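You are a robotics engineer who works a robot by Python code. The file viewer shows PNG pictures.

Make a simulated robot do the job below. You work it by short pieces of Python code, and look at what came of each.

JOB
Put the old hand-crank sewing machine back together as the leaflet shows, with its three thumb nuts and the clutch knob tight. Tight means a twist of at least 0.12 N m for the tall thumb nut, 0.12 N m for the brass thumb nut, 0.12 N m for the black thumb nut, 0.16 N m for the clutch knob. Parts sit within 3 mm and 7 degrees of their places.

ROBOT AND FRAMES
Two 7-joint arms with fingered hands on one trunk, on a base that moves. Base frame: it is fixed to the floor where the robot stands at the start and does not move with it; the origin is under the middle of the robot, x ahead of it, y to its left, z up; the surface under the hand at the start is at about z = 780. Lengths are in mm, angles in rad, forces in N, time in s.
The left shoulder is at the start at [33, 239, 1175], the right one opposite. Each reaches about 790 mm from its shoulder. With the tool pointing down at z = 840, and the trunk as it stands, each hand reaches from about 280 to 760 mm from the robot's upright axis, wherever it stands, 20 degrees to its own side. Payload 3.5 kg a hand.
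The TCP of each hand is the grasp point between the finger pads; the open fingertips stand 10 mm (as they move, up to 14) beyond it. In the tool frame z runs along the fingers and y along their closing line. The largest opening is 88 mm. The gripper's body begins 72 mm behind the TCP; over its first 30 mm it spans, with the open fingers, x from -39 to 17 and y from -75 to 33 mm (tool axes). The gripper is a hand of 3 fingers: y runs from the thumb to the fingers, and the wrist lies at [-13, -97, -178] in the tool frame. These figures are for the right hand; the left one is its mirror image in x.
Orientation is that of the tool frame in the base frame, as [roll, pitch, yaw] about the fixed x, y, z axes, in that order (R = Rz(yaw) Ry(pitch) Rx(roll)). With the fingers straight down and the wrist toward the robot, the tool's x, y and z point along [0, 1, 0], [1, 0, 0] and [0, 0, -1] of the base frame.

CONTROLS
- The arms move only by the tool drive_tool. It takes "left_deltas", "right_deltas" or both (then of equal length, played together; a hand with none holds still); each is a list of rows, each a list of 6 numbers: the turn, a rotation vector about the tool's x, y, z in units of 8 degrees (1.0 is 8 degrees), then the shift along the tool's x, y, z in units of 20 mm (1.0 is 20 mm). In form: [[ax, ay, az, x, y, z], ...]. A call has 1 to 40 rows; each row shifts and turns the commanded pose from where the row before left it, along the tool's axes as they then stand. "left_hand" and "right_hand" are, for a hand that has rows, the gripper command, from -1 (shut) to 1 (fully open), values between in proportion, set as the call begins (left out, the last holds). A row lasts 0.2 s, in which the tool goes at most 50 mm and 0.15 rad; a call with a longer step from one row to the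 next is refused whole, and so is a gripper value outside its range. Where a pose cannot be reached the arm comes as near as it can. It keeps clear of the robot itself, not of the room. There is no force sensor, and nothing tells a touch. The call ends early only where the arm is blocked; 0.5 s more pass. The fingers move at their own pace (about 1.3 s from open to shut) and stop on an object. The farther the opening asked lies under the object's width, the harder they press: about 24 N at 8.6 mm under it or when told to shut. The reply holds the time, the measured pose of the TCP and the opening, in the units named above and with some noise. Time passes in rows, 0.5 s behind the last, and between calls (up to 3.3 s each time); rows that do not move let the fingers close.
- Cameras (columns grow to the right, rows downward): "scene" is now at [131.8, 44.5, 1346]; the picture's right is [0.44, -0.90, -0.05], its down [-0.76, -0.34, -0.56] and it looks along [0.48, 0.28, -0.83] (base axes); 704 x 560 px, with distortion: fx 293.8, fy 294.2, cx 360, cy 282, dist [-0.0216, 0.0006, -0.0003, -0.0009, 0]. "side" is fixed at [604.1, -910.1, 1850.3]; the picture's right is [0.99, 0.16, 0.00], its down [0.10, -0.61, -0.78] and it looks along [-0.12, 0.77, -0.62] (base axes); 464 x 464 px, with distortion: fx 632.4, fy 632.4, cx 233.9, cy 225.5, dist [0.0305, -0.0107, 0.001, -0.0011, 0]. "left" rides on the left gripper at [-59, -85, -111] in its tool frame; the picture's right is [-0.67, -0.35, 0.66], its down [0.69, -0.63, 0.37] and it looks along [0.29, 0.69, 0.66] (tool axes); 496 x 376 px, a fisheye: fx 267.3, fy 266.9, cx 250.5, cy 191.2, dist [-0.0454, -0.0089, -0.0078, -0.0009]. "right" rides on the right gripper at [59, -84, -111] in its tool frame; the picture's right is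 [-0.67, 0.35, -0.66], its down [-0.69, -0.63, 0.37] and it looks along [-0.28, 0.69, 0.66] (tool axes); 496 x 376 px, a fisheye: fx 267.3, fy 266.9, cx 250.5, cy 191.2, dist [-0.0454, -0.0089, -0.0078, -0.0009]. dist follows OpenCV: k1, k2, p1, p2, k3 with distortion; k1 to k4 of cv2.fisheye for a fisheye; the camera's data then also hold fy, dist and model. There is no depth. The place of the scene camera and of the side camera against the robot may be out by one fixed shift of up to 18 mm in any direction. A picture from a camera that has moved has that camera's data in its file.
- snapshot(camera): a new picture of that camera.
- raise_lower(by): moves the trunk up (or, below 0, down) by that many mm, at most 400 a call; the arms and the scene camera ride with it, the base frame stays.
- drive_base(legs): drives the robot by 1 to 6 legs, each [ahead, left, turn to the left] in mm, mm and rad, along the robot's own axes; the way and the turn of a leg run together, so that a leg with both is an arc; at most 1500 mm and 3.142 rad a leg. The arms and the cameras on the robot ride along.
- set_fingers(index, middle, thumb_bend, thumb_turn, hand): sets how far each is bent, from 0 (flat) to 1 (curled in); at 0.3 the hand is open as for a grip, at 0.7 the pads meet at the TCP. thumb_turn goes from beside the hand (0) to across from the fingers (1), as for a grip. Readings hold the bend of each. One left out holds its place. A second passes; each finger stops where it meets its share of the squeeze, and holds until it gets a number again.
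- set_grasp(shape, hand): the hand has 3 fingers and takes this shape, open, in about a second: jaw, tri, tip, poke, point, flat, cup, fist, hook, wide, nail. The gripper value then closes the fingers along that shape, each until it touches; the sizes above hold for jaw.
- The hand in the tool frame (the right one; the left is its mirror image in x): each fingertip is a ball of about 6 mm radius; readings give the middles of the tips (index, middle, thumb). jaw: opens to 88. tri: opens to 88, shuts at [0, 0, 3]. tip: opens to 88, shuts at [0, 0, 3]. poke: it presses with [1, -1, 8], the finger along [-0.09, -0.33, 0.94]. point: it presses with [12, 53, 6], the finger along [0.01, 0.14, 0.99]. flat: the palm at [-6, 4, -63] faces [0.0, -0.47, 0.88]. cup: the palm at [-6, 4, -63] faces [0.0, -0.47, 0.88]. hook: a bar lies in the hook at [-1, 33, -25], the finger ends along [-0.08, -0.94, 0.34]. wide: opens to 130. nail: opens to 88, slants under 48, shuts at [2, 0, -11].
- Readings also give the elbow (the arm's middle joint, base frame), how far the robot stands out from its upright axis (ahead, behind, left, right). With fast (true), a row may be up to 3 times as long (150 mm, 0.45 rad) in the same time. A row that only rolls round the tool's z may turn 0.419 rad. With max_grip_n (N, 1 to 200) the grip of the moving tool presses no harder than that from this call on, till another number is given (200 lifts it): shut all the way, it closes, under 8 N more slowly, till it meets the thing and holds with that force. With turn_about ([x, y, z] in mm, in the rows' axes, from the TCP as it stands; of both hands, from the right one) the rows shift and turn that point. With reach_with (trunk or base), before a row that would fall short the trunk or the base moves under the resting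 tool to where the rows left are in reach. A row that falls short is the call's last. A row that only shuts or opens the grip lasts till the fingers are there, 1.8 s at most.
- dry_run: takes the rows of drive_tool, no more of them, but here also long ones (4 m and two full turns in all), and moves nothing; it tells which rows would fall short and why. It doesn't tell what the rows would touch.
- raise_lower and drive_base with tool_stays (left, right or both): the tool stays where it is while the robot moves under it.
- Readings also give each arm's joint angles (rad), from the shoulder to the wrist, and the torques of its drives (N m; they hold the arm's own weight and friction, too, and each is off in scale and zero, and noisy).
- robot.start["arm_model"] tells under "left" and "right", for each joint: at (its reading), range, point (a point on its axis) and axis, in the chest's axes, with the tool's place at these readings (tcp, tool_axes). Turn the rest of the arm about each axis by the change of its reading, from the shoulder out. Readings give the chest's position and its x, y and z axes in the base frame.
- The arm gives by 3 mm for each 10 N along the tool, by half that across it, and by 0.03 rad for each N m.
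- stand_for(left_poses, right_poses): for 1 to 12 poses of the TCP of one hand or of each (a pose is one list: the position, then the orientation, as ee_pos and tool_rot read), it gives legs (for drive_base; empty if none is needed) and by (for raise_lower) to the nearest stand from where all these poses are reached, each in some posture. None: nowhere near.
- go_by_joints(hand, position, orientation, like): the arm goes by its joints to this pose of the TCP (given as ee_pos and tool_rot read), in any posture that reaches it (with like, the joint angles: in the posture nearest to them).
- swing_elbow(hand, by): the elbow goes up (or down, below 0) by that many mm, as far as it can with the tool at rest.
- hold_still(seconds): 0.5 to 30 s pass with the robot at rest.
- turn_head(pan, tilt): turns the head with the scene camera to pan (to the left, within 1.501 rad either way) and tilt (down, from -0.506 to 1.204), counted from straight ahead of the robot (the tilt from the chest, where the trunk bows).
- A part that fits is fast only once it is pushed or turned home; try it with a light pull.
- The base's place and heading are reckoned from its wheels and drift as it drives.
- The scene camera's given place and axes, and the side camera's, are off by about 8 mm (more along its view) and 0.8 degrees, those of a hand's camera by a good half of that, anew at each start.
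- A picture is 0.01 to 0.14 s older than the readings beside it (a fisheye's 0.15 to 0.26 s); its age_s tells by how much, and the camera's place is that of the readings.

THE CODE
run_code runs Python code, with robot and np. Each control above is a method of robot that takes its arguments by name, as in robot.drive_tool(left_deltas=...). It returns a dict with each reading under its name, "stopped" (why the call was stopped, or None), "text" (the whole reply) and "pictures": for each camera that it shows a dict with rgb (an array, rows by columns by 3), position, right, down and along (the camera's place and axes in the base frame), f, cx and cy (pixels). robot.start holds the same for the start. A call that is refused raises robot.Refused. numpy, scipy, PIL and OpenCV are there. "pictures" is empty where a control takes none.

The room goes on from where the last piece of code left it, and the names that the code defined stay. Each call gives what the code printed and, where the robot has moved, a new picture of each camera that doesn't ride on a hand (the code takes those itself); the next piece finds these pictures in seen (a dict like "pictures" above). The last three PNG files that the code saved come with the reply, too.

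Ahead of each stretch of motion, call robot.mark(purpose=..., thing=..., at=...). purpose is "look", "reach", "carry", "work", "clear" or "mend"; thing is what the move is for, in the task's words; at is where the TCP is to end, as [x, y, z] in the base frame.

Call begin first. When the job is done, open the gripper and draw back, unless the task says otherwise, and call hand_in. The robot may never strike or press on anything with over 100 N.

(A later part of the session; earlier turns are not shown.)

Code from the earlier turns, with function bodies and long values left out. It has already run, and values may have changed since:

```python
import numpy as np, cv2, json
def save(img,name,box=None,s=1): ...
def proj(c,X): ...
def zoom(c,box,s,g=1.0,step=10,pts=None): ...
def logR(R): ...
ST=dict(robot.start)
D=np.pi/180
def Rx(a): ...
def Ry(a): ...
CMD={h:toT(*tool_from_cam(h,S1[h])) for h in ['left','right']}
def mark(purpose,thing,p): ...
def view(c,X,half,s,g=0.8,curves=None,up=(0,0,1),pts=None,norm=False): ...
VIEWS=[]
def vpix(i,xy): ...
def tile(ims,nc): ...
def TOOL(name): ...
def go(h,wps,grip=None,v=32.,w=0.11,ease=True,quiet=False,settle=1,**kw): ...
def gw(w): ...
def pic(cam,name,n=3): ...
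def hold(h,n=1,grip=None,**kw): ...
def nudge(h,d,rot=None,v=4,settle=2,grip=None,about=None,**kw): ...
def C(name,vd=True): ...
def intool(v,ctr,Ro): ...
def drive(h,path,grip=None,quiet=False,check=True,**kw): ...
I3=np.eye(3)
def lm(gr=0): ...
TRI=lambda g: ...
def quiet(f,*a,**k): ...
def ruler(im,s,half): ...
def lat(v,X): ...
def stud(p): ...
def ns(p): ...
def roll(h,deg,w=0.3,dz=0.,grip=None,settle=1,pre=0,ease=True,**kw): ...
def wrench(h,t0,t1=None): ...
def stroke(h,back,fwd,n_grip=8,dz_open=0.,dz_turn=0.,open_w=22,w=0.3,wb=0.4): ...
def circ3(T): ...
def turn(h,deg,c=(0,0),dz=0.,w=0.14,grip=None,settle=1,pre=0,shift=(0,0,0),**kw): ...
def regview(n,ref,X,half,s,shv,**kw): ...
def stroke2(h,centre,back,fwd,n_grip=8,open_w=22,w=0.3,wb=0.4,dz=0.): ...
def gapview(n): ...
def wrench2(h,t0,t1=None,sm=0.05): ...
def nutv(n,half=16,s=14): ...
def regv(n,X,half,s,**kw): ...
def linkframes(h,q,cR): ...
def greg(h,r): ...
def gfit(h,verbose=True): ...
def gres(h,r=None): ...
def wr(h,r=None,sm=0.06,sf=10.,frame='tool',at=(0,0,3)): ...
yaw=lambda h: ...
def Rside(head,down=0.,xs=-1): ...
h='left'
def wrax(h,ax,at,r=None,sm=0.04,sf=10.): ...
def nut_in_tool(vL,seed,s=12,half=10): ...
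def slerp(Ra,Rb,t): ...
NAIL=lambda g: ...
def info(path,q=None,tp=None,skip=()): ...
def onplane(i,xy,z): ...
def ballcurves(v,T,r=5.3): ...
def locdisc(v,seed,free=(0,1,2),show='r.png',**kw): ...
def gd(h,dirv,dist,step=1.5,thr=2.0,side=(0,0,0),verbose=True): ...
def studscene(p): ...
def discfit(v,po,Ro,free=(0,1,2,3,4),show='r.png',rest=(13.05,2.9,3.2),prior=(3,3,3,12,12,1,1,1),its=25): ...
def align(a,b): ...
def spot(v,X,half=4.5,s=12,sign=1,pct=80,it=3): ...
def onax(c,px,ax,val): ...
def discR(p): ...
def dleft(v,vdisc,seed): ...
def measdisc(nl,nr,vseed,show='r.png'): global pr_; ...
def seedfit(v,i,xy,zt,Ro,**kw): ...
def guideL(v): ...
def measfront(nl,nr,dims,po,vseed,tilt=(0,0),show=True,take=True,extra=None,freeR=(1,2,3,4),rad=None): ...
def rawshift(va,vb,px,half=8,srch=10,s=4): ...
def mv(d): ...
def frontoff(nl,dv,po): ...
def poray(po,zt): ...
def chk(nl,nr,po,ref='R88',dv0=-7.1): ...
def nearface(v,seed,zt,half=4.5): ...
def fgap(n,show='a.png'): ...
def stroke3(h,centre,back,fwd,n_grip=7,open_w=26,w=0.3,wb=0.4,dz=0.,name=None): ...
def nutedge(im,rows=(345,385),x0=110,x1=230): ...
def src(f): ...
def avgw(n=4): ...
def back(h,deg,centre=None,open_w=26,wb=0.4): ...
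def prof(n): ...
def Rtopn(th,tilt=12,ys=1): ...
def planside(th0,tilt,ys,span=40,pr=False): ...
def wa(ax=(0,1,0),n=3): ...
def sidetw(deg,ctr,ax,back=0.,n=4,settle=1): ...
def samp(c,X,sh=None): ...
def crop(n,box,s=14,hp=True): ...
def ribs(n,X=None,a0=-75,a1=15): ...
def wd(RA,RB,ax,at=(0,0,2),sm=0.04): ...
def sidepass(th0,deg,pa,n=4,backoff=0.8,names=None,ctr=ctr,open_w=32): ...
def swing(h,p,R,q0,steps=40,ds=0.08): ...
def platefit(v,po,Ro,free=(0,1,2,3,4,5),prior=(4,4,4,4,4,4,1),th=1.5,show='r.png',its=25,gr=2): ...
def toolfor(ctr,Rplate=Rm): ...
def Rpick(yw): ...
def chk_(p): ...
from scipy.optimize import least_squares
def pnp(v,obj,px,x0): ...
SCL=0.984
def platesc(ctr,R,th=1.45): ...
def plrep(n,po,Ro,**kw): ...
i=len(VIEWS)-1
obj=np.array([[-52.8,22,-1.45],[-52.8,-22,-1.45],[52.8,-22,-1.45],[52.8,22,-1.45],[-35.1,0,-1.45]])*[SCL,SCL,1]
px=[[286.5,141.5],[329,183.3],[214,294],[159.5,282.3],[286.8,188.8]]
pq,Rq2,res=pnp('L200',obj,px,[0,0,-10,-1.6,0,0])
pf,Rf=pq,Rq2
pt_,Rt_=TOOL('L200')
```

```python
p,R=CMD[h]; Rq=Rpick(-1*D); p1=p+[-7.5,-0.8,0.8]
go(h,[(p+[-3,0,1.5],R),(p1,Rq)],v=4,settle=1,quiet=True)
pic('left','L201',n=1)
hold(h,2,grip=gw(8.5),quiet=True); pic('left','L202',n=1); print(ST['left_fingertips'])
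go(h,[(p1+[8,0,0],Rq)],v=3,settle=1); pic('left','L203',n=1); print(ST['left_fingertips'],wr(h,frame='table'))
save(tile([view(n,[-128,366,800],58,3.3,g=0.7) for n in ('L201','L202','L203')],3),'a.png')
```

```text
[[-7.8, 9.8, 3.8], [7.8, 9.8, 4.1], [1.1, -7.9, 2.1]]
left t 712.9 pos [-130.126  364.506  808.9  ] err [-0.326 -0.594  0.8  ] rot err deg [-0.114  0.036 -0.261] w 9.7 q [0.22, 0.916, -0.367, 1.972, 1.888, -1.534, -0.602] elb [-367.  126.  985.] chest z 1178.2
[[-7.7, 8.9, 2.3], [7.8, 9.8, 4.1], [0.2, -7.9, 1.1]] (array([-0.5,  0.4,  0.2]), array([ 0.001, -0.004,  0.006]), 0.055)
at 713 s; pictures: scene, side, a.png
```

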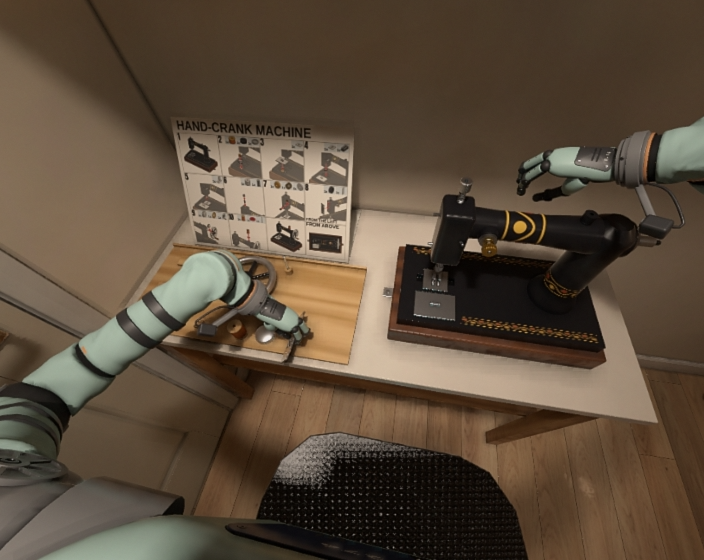

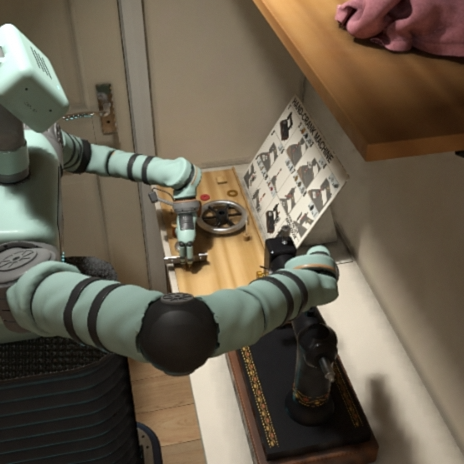

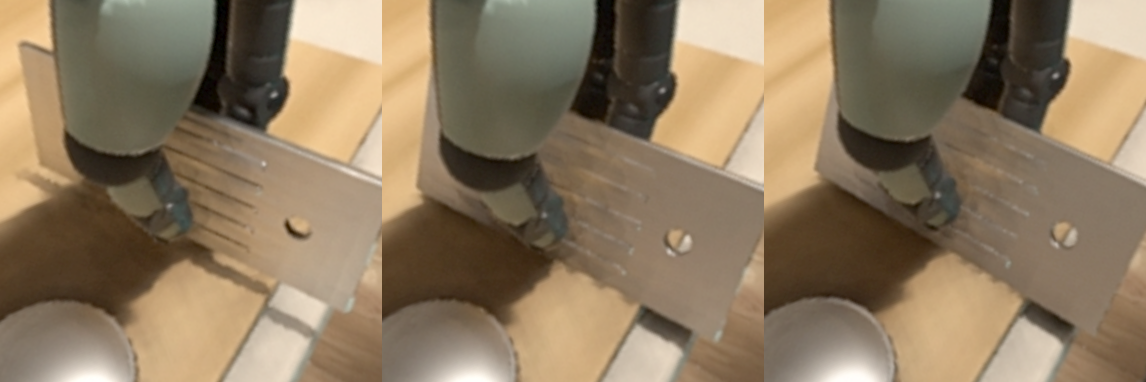

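```python
pic('left','L204',n=3); im=view('L204',[-128,366,800],70,6.5,g=0.7); save(im,'a.png'); iv=len(VIEWS)-1
```

```text
at 713 s; pictures: a.png
```

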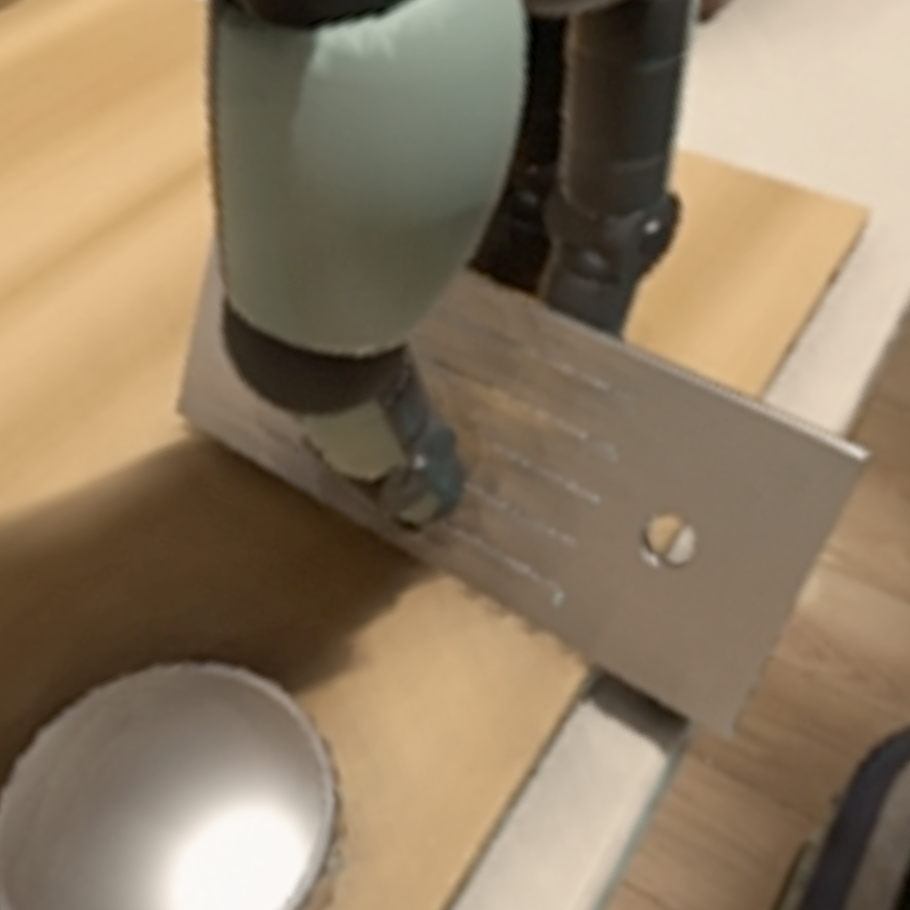

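```python
px=[vpix(iv,xy) for xy in [(865,463),(731,735),(177,412),(667,541)]]
pq,Rq2,res=pnp('L204',obj[[0,1,2,4]],px,[0,0,0,-1.1,0,0]); print(pq,logR(Rq2)/D,res)
pf,Rf=pq,Rq2; pt_,Rt_=TOOL('L204'); print('normal',(Rt_@Rf)[:,2],'long',(Rt_@Rf)[:,0],'foot (back corner)',pt_+Rt_@(pf-Rf[:,1]*21.65+Rf[:,2]*1.45),'tips',((np.array(ST['left_fingertips'])-pf)@Rf).round(1), pt_)
```

```text
[-0.55  -0.465 -2.772] [-67.326  -0.08    1.344] [-0.3 -0.1 -0.2 -0.  -0.1 -0.1  0.6  0.2]
normal [ 0.922 -0.034 -0.385] long [0.04  0.999 0.007] foot (back corner) [-137.91   364.248  789.204] tips [[-7.  -0.9 10.7]
 [ 8.5 -2.5 12. ]
 [ 0.6 -6.5 -5.4]] [-130.437  364.352  806.965]
at 713 s; pictures: none, as the robot has not moved
```

```python
p,R=CMD[h]
drive(h,[(p+[2,0,0],R)],grip=gw(22),quiet=True); pic('left','L205',n=1)
drive(h,[(p+[4,0,0],R)],grip=gw(37),quiet=True); pic('left','L206',n=1)
drive(h,[(p+[6,0,0],R)]*3,grip=gw(58),quiet=True); print(ST['left_fingertips']); pic('left','L207',n=3)
save(tile([view(n,[-124,366,798],62,3.1,g=0.7) for n in ('L205','L206','L207')],3),'a.png')
```

```text
[[-6.9, 35.1, 3.0], [7.2, 36.1, 2.6], [0.0, -36.5, 3.2]]
at 715 s; pictures: scene, side, a.png
```

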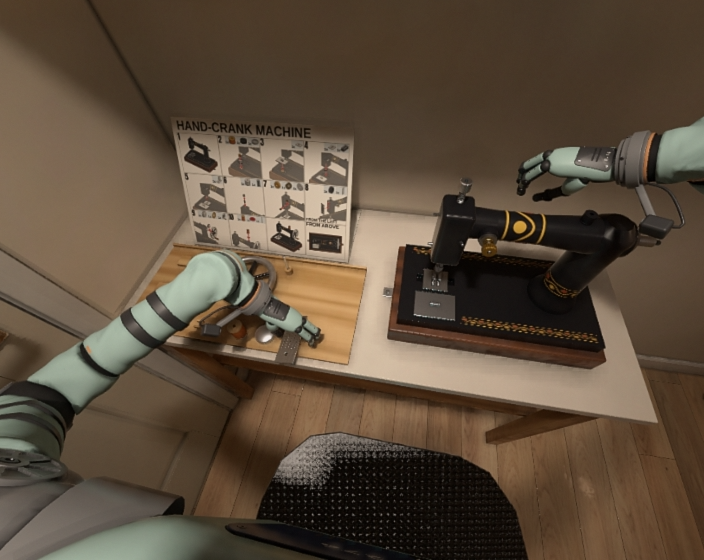

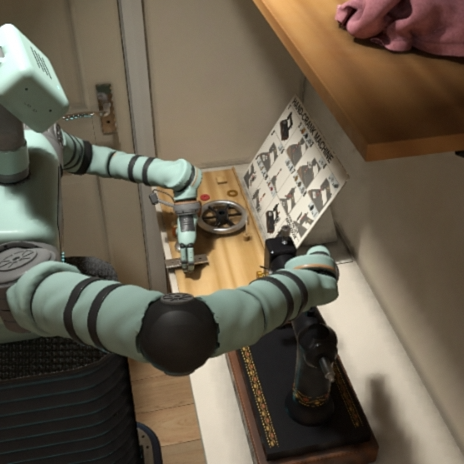

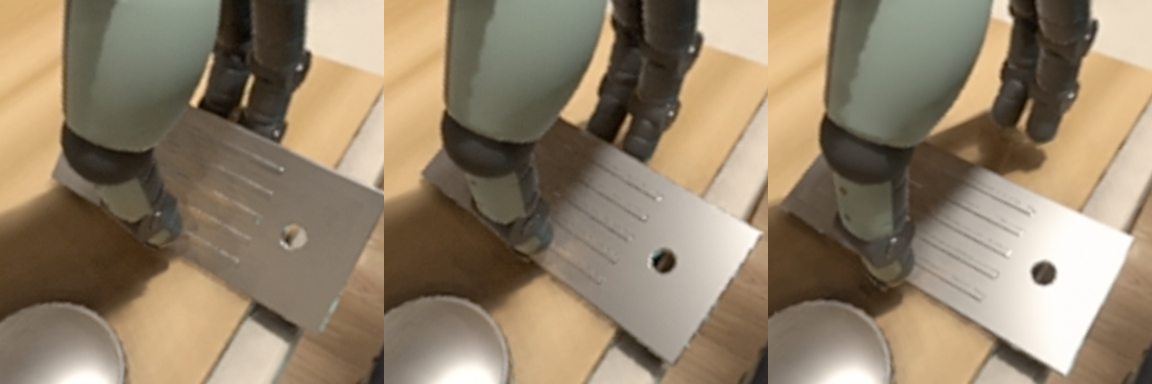

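```python
pic('left','L208',n=3); im=view('L208',[-128,366,796],70,6.5,g=0.8); save(im,'a.png'); iv=len(VIEWS)-1
```

```text
at 715 s; pictures: a.png
```

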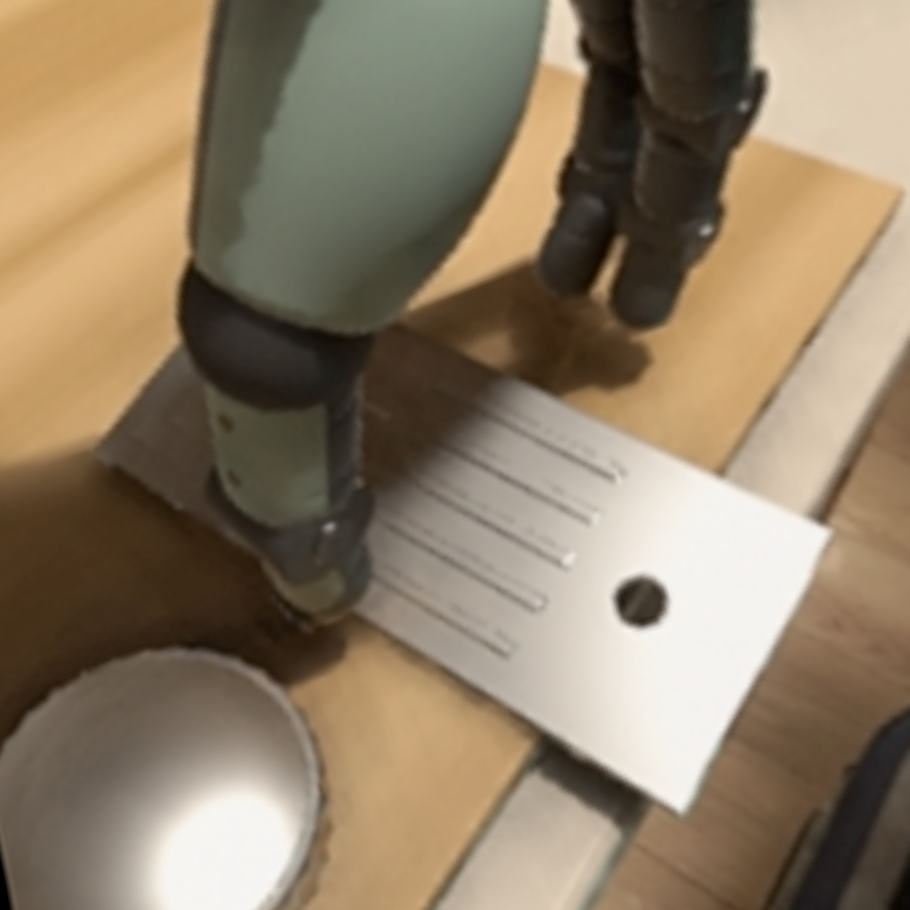

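```python
px=[vpix(iv,xy) for xy in [(830,531),(683,812),(96,452),(641,601)]]
pq,Rq2,res=pnp('L208',obj[[0,1,2,4]],px,[0,-5,12,-0.4,0,0]); print(pq,logR(Rq2)/D,res)
pf,Rf=plrep('L208',pq,Rq2,gr=1); pt_,Rt_=TOOL('L208'); print('foot (back corner)',pt_+Rt_@(pf-Rf[:,1]*21.65+Rf[:,2]*1.45),'top edge',pt_+Rt_@(pf+Rf[:,1]*21.65), pt_)
```

```text
[  0.325 -11.248  12.544] [-16.89    1.509  -2.384] [ 0.  -0.1 -0.2  0.2  0.   0.1  0.1 -0.2]
rfit [  0.249 -11.914  12.149   0.942  -0.754   0.165   1.45 ] 
  sd [0.04  0.065 0.09  0.169 0.112 0.083] last step 0.03 sig [np.float64(20.5)] sh 
L208 in tool [  0.2 -11.9  12.1] rot deg [-15.9   0.8  -2.3]
  plate [-135.5  364.5  795.4] normal [ 0.274  0.008 -0.962] long [-0.022  1.     0.002]
foot (back corner) [-155.921  364.037  788.013] top edge [-114.693  364.915  801.297] [-123.599  364.047  807.503]
at 715 s; pictures: r.png
```

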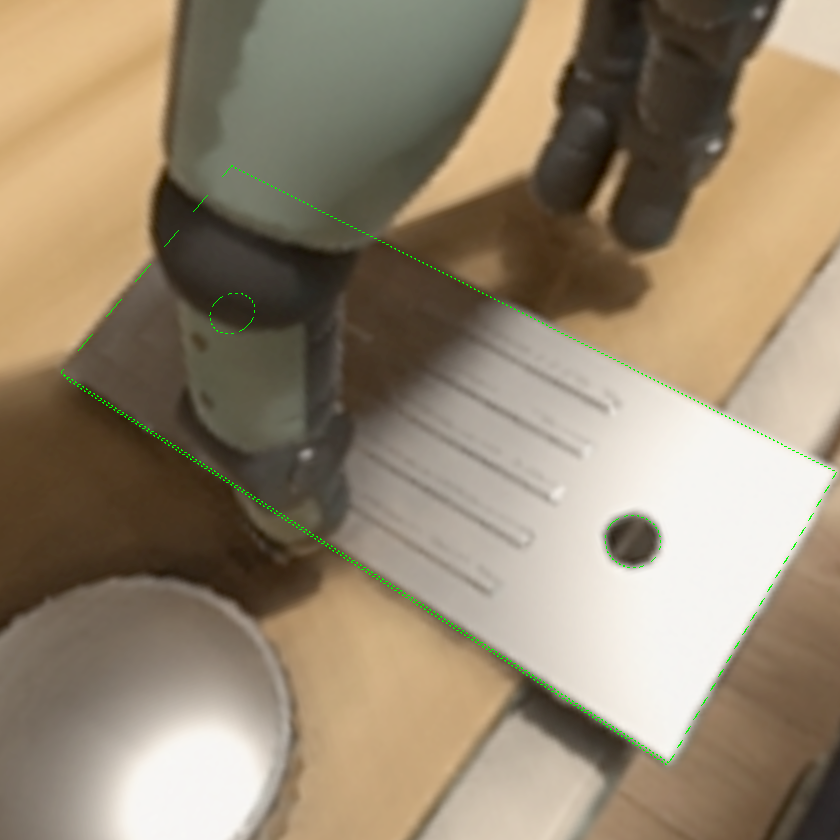

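```python
p,R=CMD[h]; mark('mend','face plate',np.array([-114.5,365.5,806.5]))
drive(h,[(p+[0,0,4],R),(p+[-1.5,0,7],R)],quiet=True)
drive(h,[(np.array([-127.5,365.3,815]),R)]*3+[(np.array([-127.5,365.3,812]),R),(np.array([-127.5,365.3,809.5]),R)],grip=gw(3),quiet=True); print(ST['left_fingertips'],wr(h,frame='table'))
gd(h,[0,0,-1],5,step=1.1,thr=3.5)
pic('left','L209',n=2); pf,Rf=plrep('L209',np.array([0.,-8,10]),I3,prior=(4,4,4,6,3,4,1))
```

```text
[[-7.4, 15.4, 1.9], [6.7, 16.4, 2.8], [-0.6, -19.7, 2.6]] (array([0.1, 0.6, 0.1]), array([-0.009, -0.01 , -0.005]), 0.055)
  s 1.1 cmd [-127.5  365.3  808.4] err [-0.7 -0.7  1. ] F [-0.1  0.5  0.4] [-7.5, 7.9, 3.5] [0.0, -11.1, 3.1]
  s 2.2 cmd [-127.5  365.3  807.3] err [-0.5 -0.3 -0.6] F [0.4 0.5 1. ] [-7.1, 7.3, 2.9] [-0.4, -9.4, 2.7]
  s 3.3 cmd [-127.5  365.3  806.2] err [-0.5 -0.3  0.5] F [-0.6  0.2  2.6] [-7.6, 7.6, 3.0] [-0.4, -9.4, 2.7]
  s 4.4 cmd [-127.5  365.3  805.1] err [-0.5 -0.5  1.2] F [-0.6 -0.5  2.9] [-7.4, 7.7, 4.1] [0.8, -9.4, 1.6]
  s 5.0 cmd [-127.5  365.3  804.5] err [-0.2 -0.6  1.7] F [-1.2  0.1  5.3] [-7.4, 7.7, 4.1] [0.8, -9.4, 1.6]
rfit [ 1.08   9.569 27.599 10.262  5.937 -0.358  1.45 ] 
  sd [0.074 0.258 0.334 0.51  0.335 0.248] last step 0.61 sig [np.float64(23.9)] sh 
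L209 in tool [ 1.1  9.6 27.6] rot deg [10.2  6.   0.2]
  plate [-118.9  365.   779.2] normal [-0.176  0.103 -0.979] long [0.033 0.995 0.099]
at 721 s; pictures: scene, side, r.png
```

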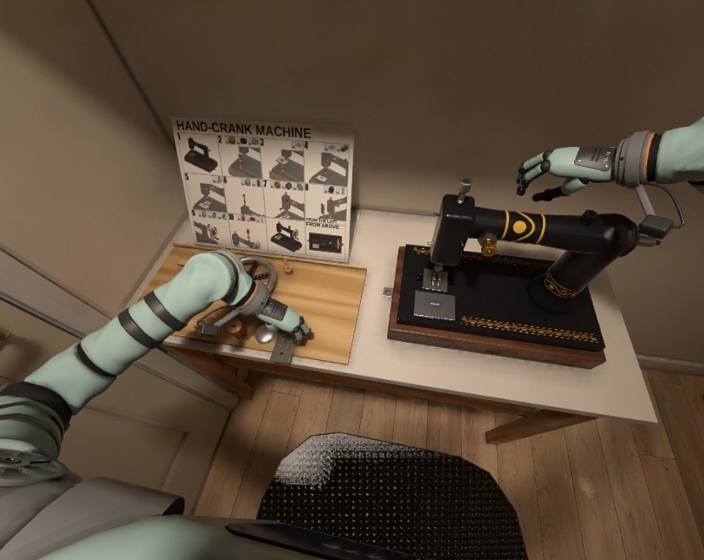

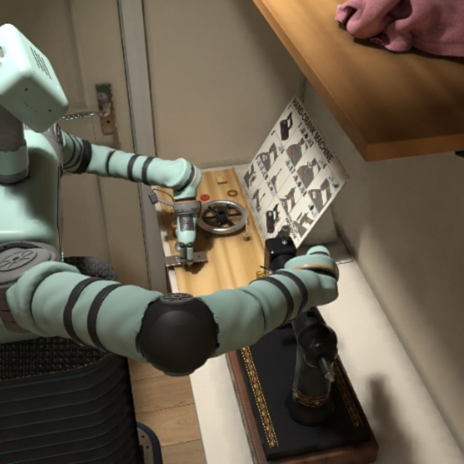

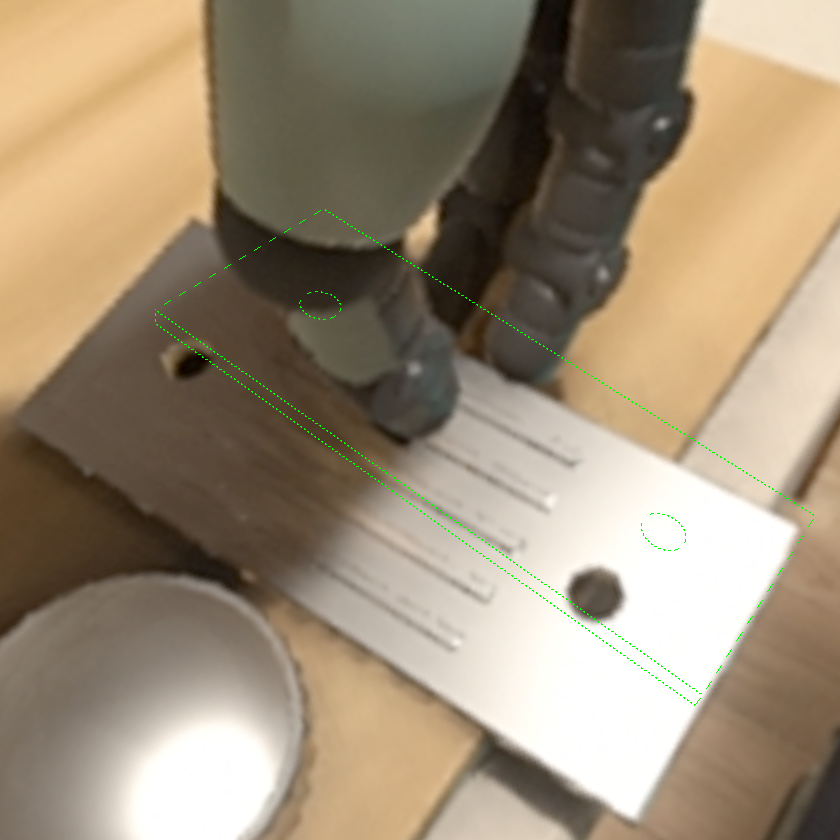

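```python
iv=len(VIEWS)-1
px=[vpix(iv,xy) for xy in [(798,526),(638,820),(15,421),(194,218),(596,594)]]
pq,Rq2,res=pnp('L209',obj,px,[0,-12,12,-0.3,0,0]); print(pq,logR(Rq2)/D,res)
pf,Rf=plrep('L209',pq,Rq2,gr=1); pt_,Rt_=TOOL('L209'); print('foot (back corner)',pt_+Rt_@(pf-Rf[:,1]*21.65+Rf[:,2]*1.45),'top edge',pt_+Rt_@(pf+Rf[:,1]*21.65), pt_,'tips',((np.array(ST['left_fingertips'])-pf)@Rf).round(1))
```

```text
[  0.124 -17.03   13.307] [-12.371   1.435  -2.454] [-0.1  0.1 -0.1  0.2  0.   0.1  0.  -0.1  0.1 -0.3]
rfit [ -0.023 -17.617  11.978   2.29   -1.287   1.448   1.45 ] 
  sd [0.048 0.065 0.097 0.158 0.099 0.084] last step 0.03 sig [np.float64(23.5)] sh 
L209 in tool [ -0.  -17.6  12. ] rot deg [-10.1   0.   -1.2]
  plate [-146.1  364.5  794.9] normal [ 0.174 -0.005 -0.985] long [ 0.001  1.    -0.005]
foot (back corner) [-167.186  364.492  789.719] top edge [-124.795  364.505  798.665] [-128.485  364.204  806.858] tips [[-7.9 26.2 -3.3]
 [ 7.  27.1 -4.1]
 [ 0.6  9.9 -8.8]]
at 721 s; pictures: r.png
```

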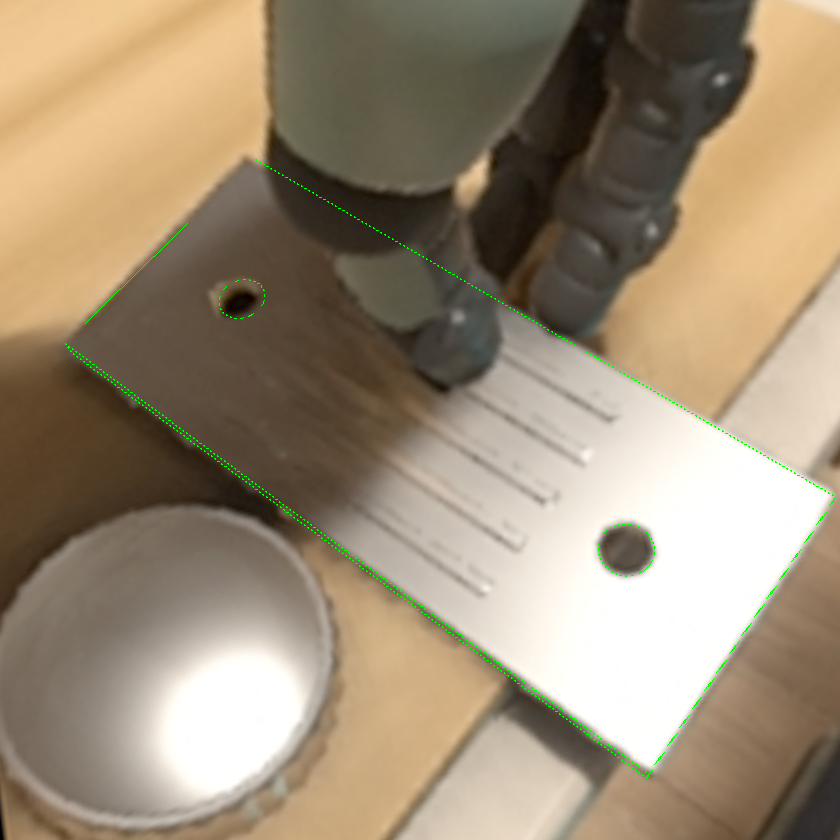

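```python
p,R=CMD[h]
drive(h,[(p+[0.5,0,4],R),(p+[-2,0,7],R),(p+[-9,0,7],R),(p+[-13.5,0,6],R),(p+[-13.5,0,3.5],R)],quiet=True); print(ST['left_fingertips'],wr(h,frame='table'))
gd(h,[0,0,-1],5,step=1.1,thr=3.2)
pic('left','L210',n=2)
nudge(h,[12,0,0.3],v=3,settle=0); print(wr(h,frame='table')); pic('left','L211',n=2)
save(tile([view(n,[-135,365,795],70,4,g=0.8) for n in ('L210','L211')],2),'a.png'); iv=len(VIEWS)-1
```

```text
[[-7.0, 6.3, 3.6], [7.5, 8.2, 3.2], [-0.1, -9.3, 2.1]] (array([-0.2, -0.3,  0.5]), array([ 0.008,  0.012, -0.033]), 0.055)
  s 1.1 cmd [-141.   365.3  806.9] err [ 0.5 -0.   1.5] F [ 0.1  0.4 -0.2] [-7.2, 8.8, 2.6] [-0.1, -9.3, 2.1]
  s 2.2 cmd [-141.   365.3  805.8] err [-0.1  0.2  1.7] F [-1.5 -0.1  4.5] [-7.5, 6.3, 2.4] [-0.1, -9.3, 2.1]
left t 724.4 pos [-128.488  364.32   809.5  ] err [ 0.512 -0.98   3.4  ] rot err deg [-0.002 -0.091 -0.261] w 4.0 q [0.229, 0.925, -0.377, 1.974, 1.888, -1.52, -0.604] elb [-375.  129.  990.] chest z 1178.2
(array([-2.1,  0. ,  7.3]), array([-0.003,  0.015,  0.023]), 0.055)
at 724 s; pictures: scene, side, a.png
```

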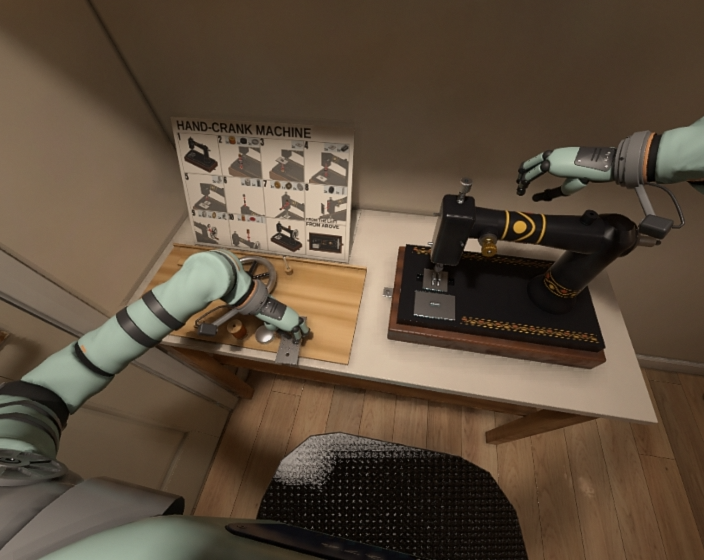

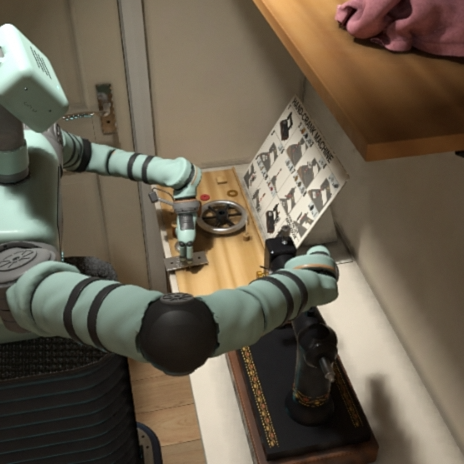

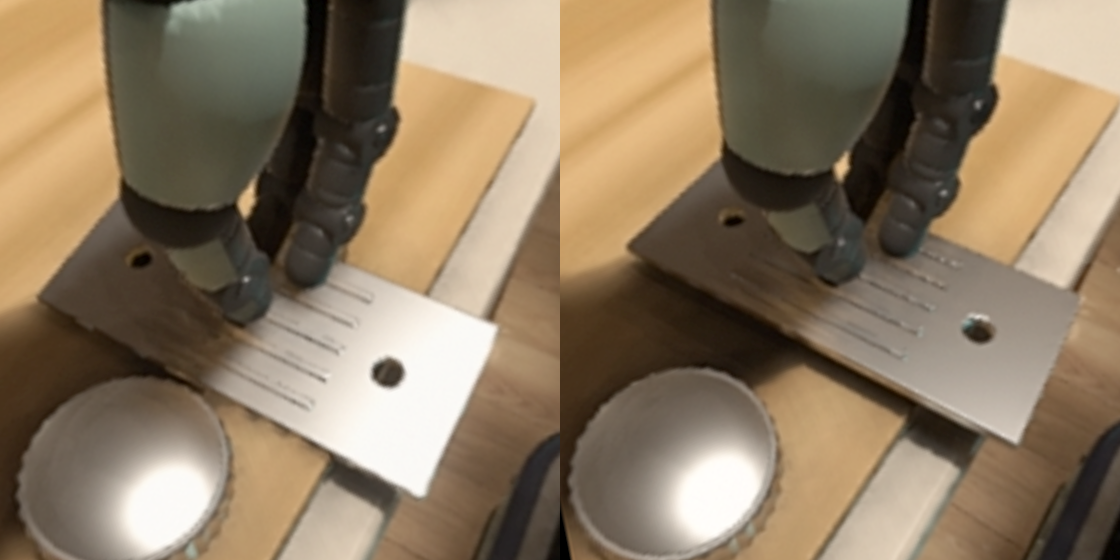

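```python
px=[vpix(iv,xy) for xy in [(520,297),(459,441),(67,248),(418,327),(173,218)]]
ob2=np.vstack([obj[[0,1,2,4]],[[35.1*SCL,0,-1.45]]])
pq,Rq2,res=pnp('L211',ob2,px,[0,-5,10,0,0,0]); pt_,Rt_=TOOL('L211'); X=pt_+Rt_@pq; print(pq,logR(Rq2)/D,res,X)
d=np.array([-121.5,366,0])-X; d[2]=0.6; print(d)
nudge(h,d,v=3,settle=0); print(wr(h,frame='table'))
p,R=CMD[h]; drive(h,[(p+[0,0,3],R),(p+[0,0,7],R)],quiet=True)
pic('left','L212',n=4); save(view('L212',[-121,365,797],62,7.5,g=0.8),'a.png'); iv=len(VIEWS)-1
```

```text
[-0.71  -4.523 11.611] [ 1.064  0.688 -6.459] [-0.7 -0.2 -0.2  0.1 -0.5 -0.   0.8  0.   0.5  0. ] [-133.475  363.727  796.663]
[11.975  2.273  0.6  ]
left t 725.7 pos [-118.213  366.669  809.   ] err [-1.189 -0.903  2.3  ] rot err deg [-0.114  0.036 -0.261] w 3.1 q [0.246, 0.894, -0.387, 1.974, 1.866, -1.539, -0.569] elb [-367.  135.  983.] chest z 1178.3
(array([-2.6, -0.2,  6.7]), array([-0.023, -0.013,  0.041]), 0.055)
at 727 s; pictures: scene, side, a.png
```

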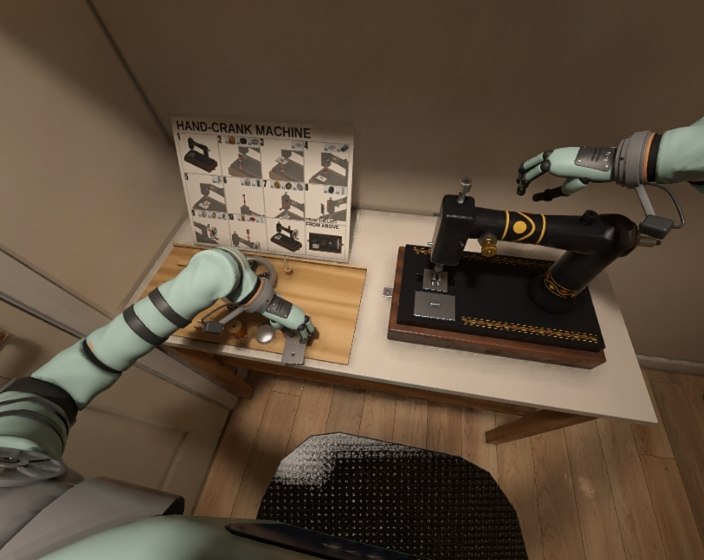

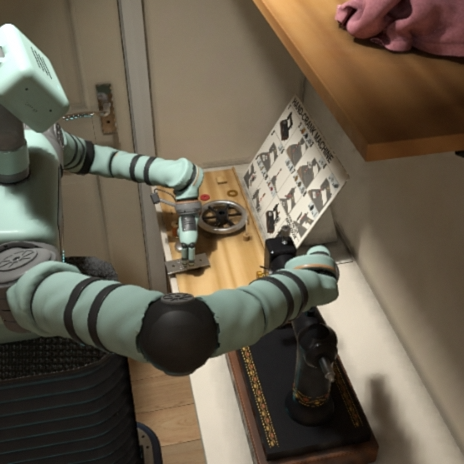

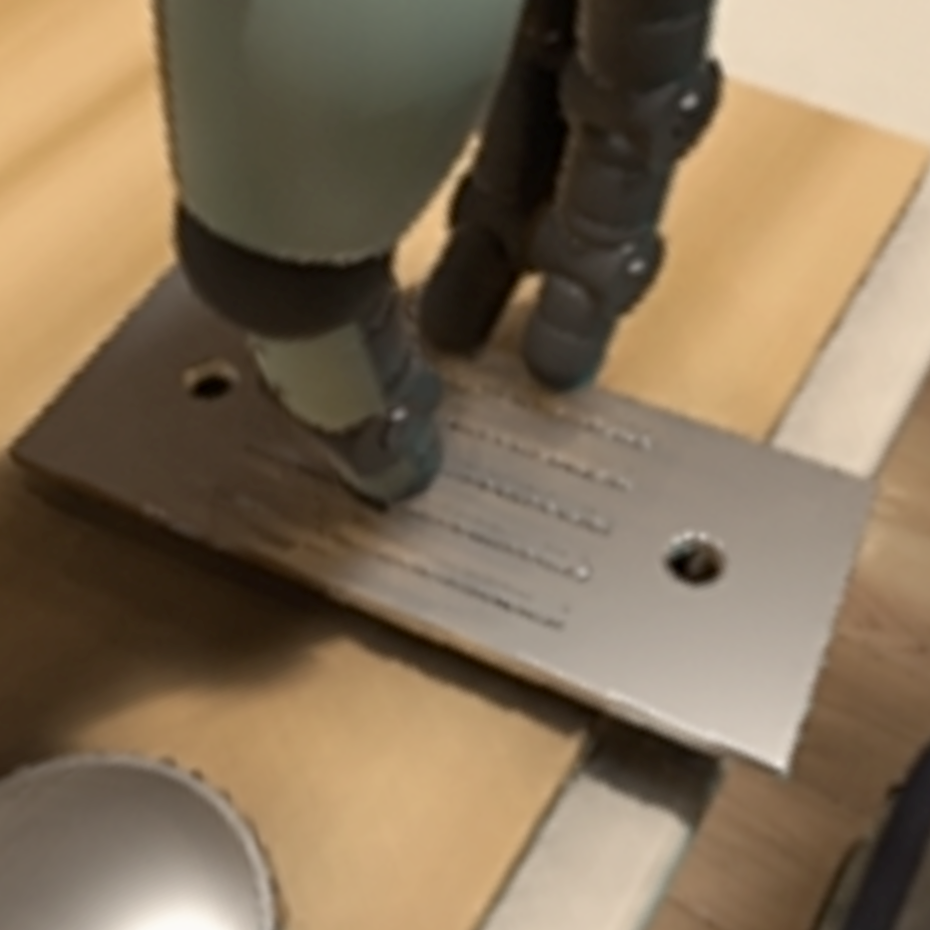

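```python
px=[vpix(iv,xy) for xy in [(877,487),(787,765),(9,449),(695,556),(211,378)]]
pq,Rq2,res=pnp('L212',ob2,px,[0,-5,16,0,0,0]); pt_,Rt_=TOOL('L212'); X=pt_+Rt_@pq; Rw=Rt_@Rq2; yw=np.arctan2(-Rw[0,0],Rw[1,0]); print(pq,logR(Rq2)/D,res,X,yw/D,Rw[:,2])
Rq=Rpick(yw); p,R=CMD[h]; pe=p+R@pq; pe[2]=805.0; print(pe)
mark('reach','face plate',pe-[0,0,3])
drive(h,[(p,R),(p+[0,0,0.5],R)]+[((p+pe)/2+[0,0,5],slerp(R,Rq,.5)),(np.r_[pe[:2],813.5],Rq),(np.r_[pe[:2],813],Rq)],grip=gw(51),quiet=True); print(ST['left_fingertips'],ST['left_width'])
go(h,[(pe,Rq)],v=3,settle=1); print(ST['left_fingertips'])
pic('left','L213',n=4); save(view('L213',X,64,7.5,g=0.8),'a.png'); iv=len(VIEWS)-1
```

```text
[-1.952 -6.542 14.558] [ 2.02   0.246 -8.401] [-0.7 -0.2 -0.1  0.  -0.6  0.   0.7  0.2  0.6 -0.1] [-125.227  366.138  799.313] 7.35756769771342 [-0.036 -0.001 -0.999]
[-123.6    365.735  805.   ]
[[-7.6, 30.9, 4.5], [7.8, 31.8, 3.3], [-0.2, -32.7, 2.8]] 51.0
left t 730.0 pos [-124.205  365.494  805.9  ] err [-0.605 -0.24   0.9  ] rot err deg [-0.06   0.016  0.034] w 51.0 q [0.175, 0.899, -0.351, 2.018, 1.765, -1.447, -0.482] elb [-373.  115.  982.] chest z 1178.3
[[-7.6, 30.9, 4.5], [7.8, 31.8, 3.3], [-0.2, -32.7, 2.8]]
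at 730 s; pictures: scene, side, a.png
```

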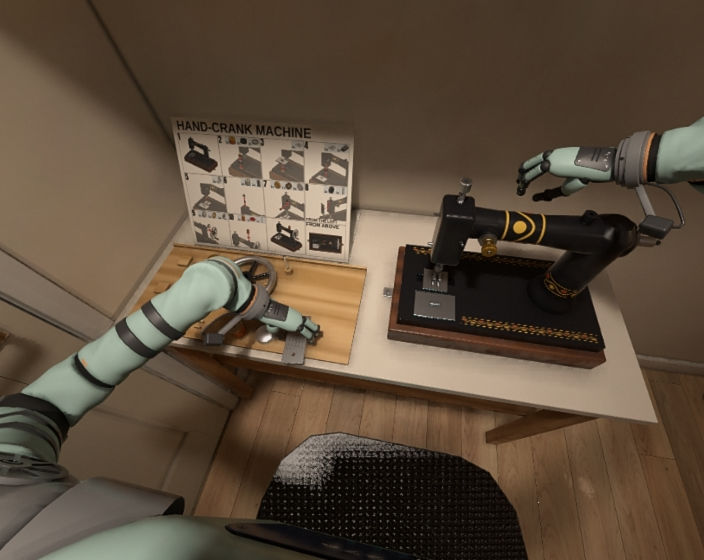

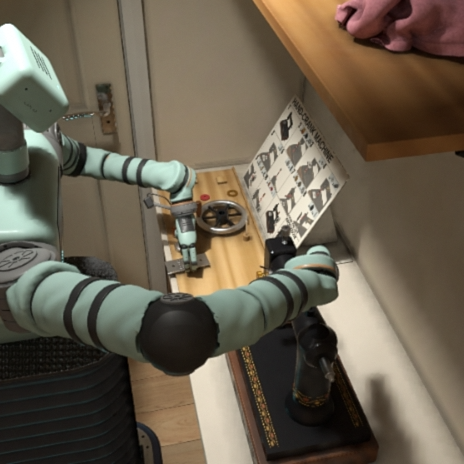

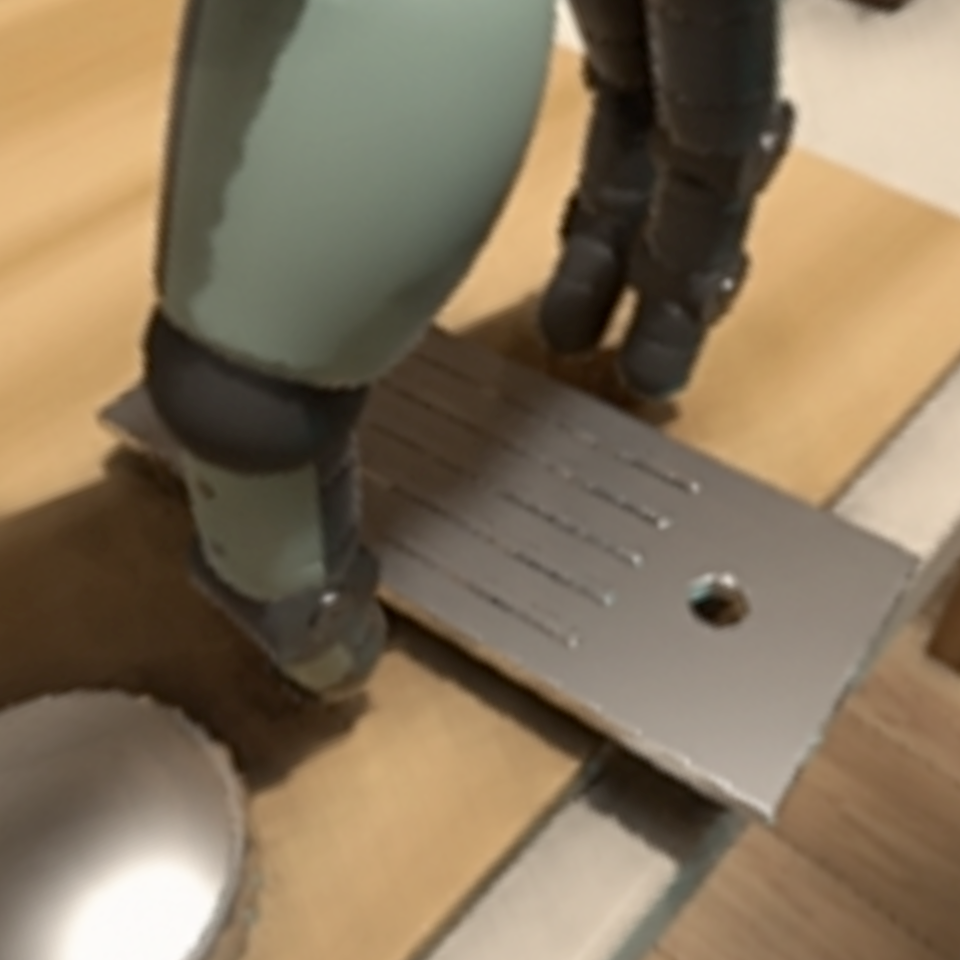

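```python
def pnpl(v,obj,px,x0):
    c=C(v); pt_,Rt_=TOOL(v)
    f=lambda x:(proj(c,np.array(obj,float)@Rpick(x[3]).T+x[:3])-np.array(px,float)).ravel()
    s=least_squares(f,np.array(x0,float)); print(v,'world',s.x[:3].round(2),'yaw',round(s.x[3]/D,1),'tool',(Rt_.T@(s.x[:3]-pt_)).round(2),'res',s.fun.round(1)); return s.x
def silfit(v,x0,free=(0,1,2,3),show='r.png',Rfun=None,sc=None,th=1.45,gr=3,verbose=True):
    """fit the plate's outline (silhouette edges) and hole; x=(centre, yaw) or Rfun"""
    c=C(v); img=cv2.GaussianBlur(c['rgb'].astype(np.float32),(0,0),0.5); sc=SCL if sc is None else sc; hl,hw=52.8*sc,22*sc; Rfun=Rfun or (lambda x:Rpick(x[3])); x=np.array(x0,float); free=list(free); msk=lm(gr)
    for it in range(4):
        R=Rfun(x); cl=R.T@(c['position']-x[:3]); P=[];N=[]
        for ax,s in ((0,1),(0,-1),(1,1),(1,-1)):
            half=(hl,hw); z=th if s*cl[ax]>half[ax] else -th; t=np.arange(-half[1-ax]+3,half[1-ax]-2.9,1.5)
            q=np.zeros((len(t),3)); q[:,ax]=s*half[ax]; q[:,1-ax]=t; q[:,2]=z; n=np.zeros_like(q); n[:,1-ax]=1; P.append(q); N.append(n)
        P=np.vstack(P); Tn=np.vstack(N); Xw=P@R.T+x[:3]; ok=msk(c,Xw)>0.9; uv=proj(c,Xw); ok&=(uv[:,0]>5)&(uv[:,0]<490)&(uv[:,1]>5)&(uv[:,1]<370); P,Tn,Xw,uv=P[ok],Tn[ok],Xw[ok],uv[ok]
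        t2=proj(c,Xw+Tn@R.T*0.5)-uv; t2/=np.linalg.norm(t2,axis=1,keepdims=True); n2=np.c_[t2[:,1],-t2[:,0]]; n2*=np.sign(((uv-proj(c,x[:3]))*n2).sum(1))[:,None]
        rg=2.5 if it<2 else 1.5; ss=np.arange(-rg-1,rg+1.01,0.1); S=(uv[:,None]+ss[None,:,None]*n2[:,None]).astype(np.float32)
        pr=np.stack([cv2.remap(img[...,k],S[...,0],S[...,1],cv2.INTER_CUBIC) for k in range(3)],-1); g=np.linalg.norm(pr[:,10:]-pr[:,:-10],axis=2); s2=(ss[10:]+ss[:-10])/2
        g=cv2.GaussianBlur(g,(0,0),sigmaX=2,sigmaY=0.1); j=g.argmax(1); w=np.minimum(g.max(1)/15,1)*((j>0)&(j<len(s2)-1)); tgt=uv+s2[j][:,None]*n2
        def f(y):
            z=x.copy(); z[free]=y; return ((proj(c,P@Rfun(z).T+z[:3])-tgt)*n2).sum(1)*w
        s=least_squares(f,x[free],loss='soft_l1',f_scale=0.3); x[free]=s.x
    pt_,Rt_=TOOL(v)
    if verbose: print(v,'world',x[:3].round(2),'ang',(x[3:]/D).round(2),'tool',(Rt_.T@(x[:3]-pt_)).round(2),'mad %.2f'%np.median(abs(s.fun[w>0.5])),len(P))
    if show:
        R=Rfun(x); an=np.linspace(0,2*np.pi,40); hs=[np.c_[s*35.1*sc+3.55*np.cos(an),3.55*np.sin(an),-th+0*an]@R.T+x[:3] for s in (1,-1)]
        save(view(v,x[:3],62,7.5,0.8,curves=[P@R.T+x[:3]]+hs),show)
    return x
px=[vpix(iv,xy) for xy in [(919,562),(769,812),(99,414),(718,600)]]
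xx=pnpl('L213',obj[[0,1,2,4]],px,np.r_[X,yw]); 
for n,x0 in [('L194',np.r_[-121.5,366.5,797.5,25.4*D]),('L181',np.r_[-72.5,449,788.7,3.3*D]),('L179',np.r_[-72.5,449,789.5,3.3*D]),('L212',xx),('L213',xx)]: x2=silfit(n,x0)
```

```text
L213 world [-123.84  365.8   796.75] yaw 6.8 tool [0.73 0.74 8.3 ] res [-1.3 -0.7  0.4  0.6  0.2 -0.3  0.7  0.3]
L194 world [-121.19  366.4   797.8 ] ang [24.57] tool [-0.17 -0.89  1.33] mad 0.22 109
L181 world [-69.63 448.32 784.69] ang [3.26] tool [-2.07  1.67 -1.19] mad 0.13 101
L179 world [-69.38 449.09 785.33] ang [3.22] tool [ 0.61  3.5  15.59] mad 0.12 108
L212 world [-125.39  366.    800.06] ang [6.28] tool [-2.1  -6.7  13.81] mad 0.23 132
L213 world [-124.43  365.72  797.34] ang [6.99] tool [0.73 0.14 7.71] mad 0.12 108
at 730 s; pictures: r.png
```

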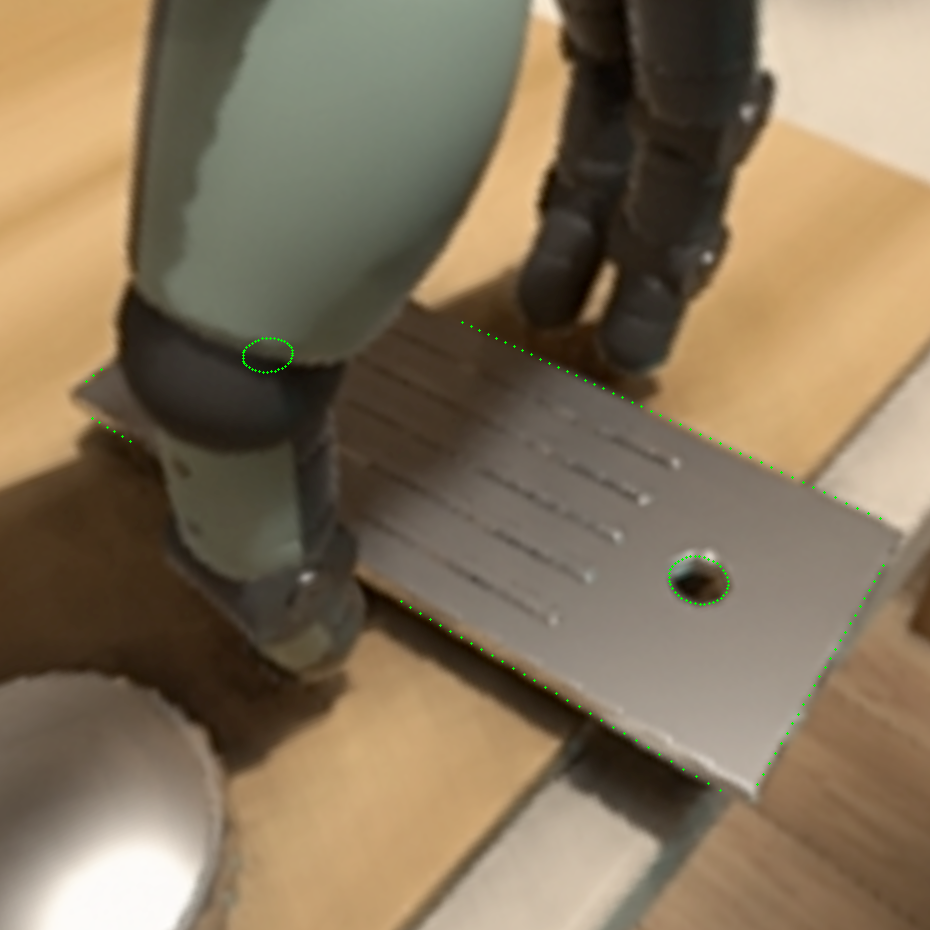

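```python
p,R=CMD[h]; go(h,[(p+R@np.array([0.4,0.2,4.3]),R)],v=2.2,settle=2)
pic('left','L214',n=4); x3=silfit('L214',x2)
if abs(intool('L214',x3[:3],I3)[0][2]-3.3)<1.0:
    hold(h,3,grip=gw(40.0),max_grip_n=7,quiet=True); print(ST['left_fingertips'],ST['left_width'],wr(h,frame='table'))
    pic('left','L215',n=4)
    R6=lambda x:Rpick(x[3])@Rx(x[4])@Ry(x[5])
    silfit('L214',np.r_[x3,0,0],free=range(6),Rfun=R6); x4=silfit('L215',np.r_[x3,0,0],free=range(6),Rfun=R6)
    save(tile([view(n,x3[:3],60,4.5,g=0.8) for n in ('L214','L215')],2),'a.png')
```

```text
left t 731.3 pos [-123.702  366.267  800.7  ] err [-0.249  0.11  -0.   ] rot err deg [-0.06   0.016  0.034] w 51.0 q [0.171, 0.892, -0.354, 2.009, 1.756, -1.442, -0.494] elb [-367.  118.  979.] chest z 1178.3
L214 world [-123.64  365.37  797.51] ang [6.94] tool [ 0.99 -0.22  2.7 ] mad 0.10 109
[[-7.0, 27.5, 3.9], [6.5, 26.8, 4.6], [0.1, -26.7, 3.3]] 40.9 (array([ 0.4,  0.1, -0.2]), array([ 0.016, -0.004, -0.034]), 0.056)
L214 world [-123.44  365.43  797.26] ang [ 7.32 -0.31  0.7 ] tool [ 1.03 -0.02  2.95] mad 0.10 109
L215 world [-124.08  365.36  797.47] ang [ 6.91 -0.14  0.56] tool [ 0.99 -0.82  2.76] mad 0.11 95
at 733 s; pictures: scene, side, r.png, a.png
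```

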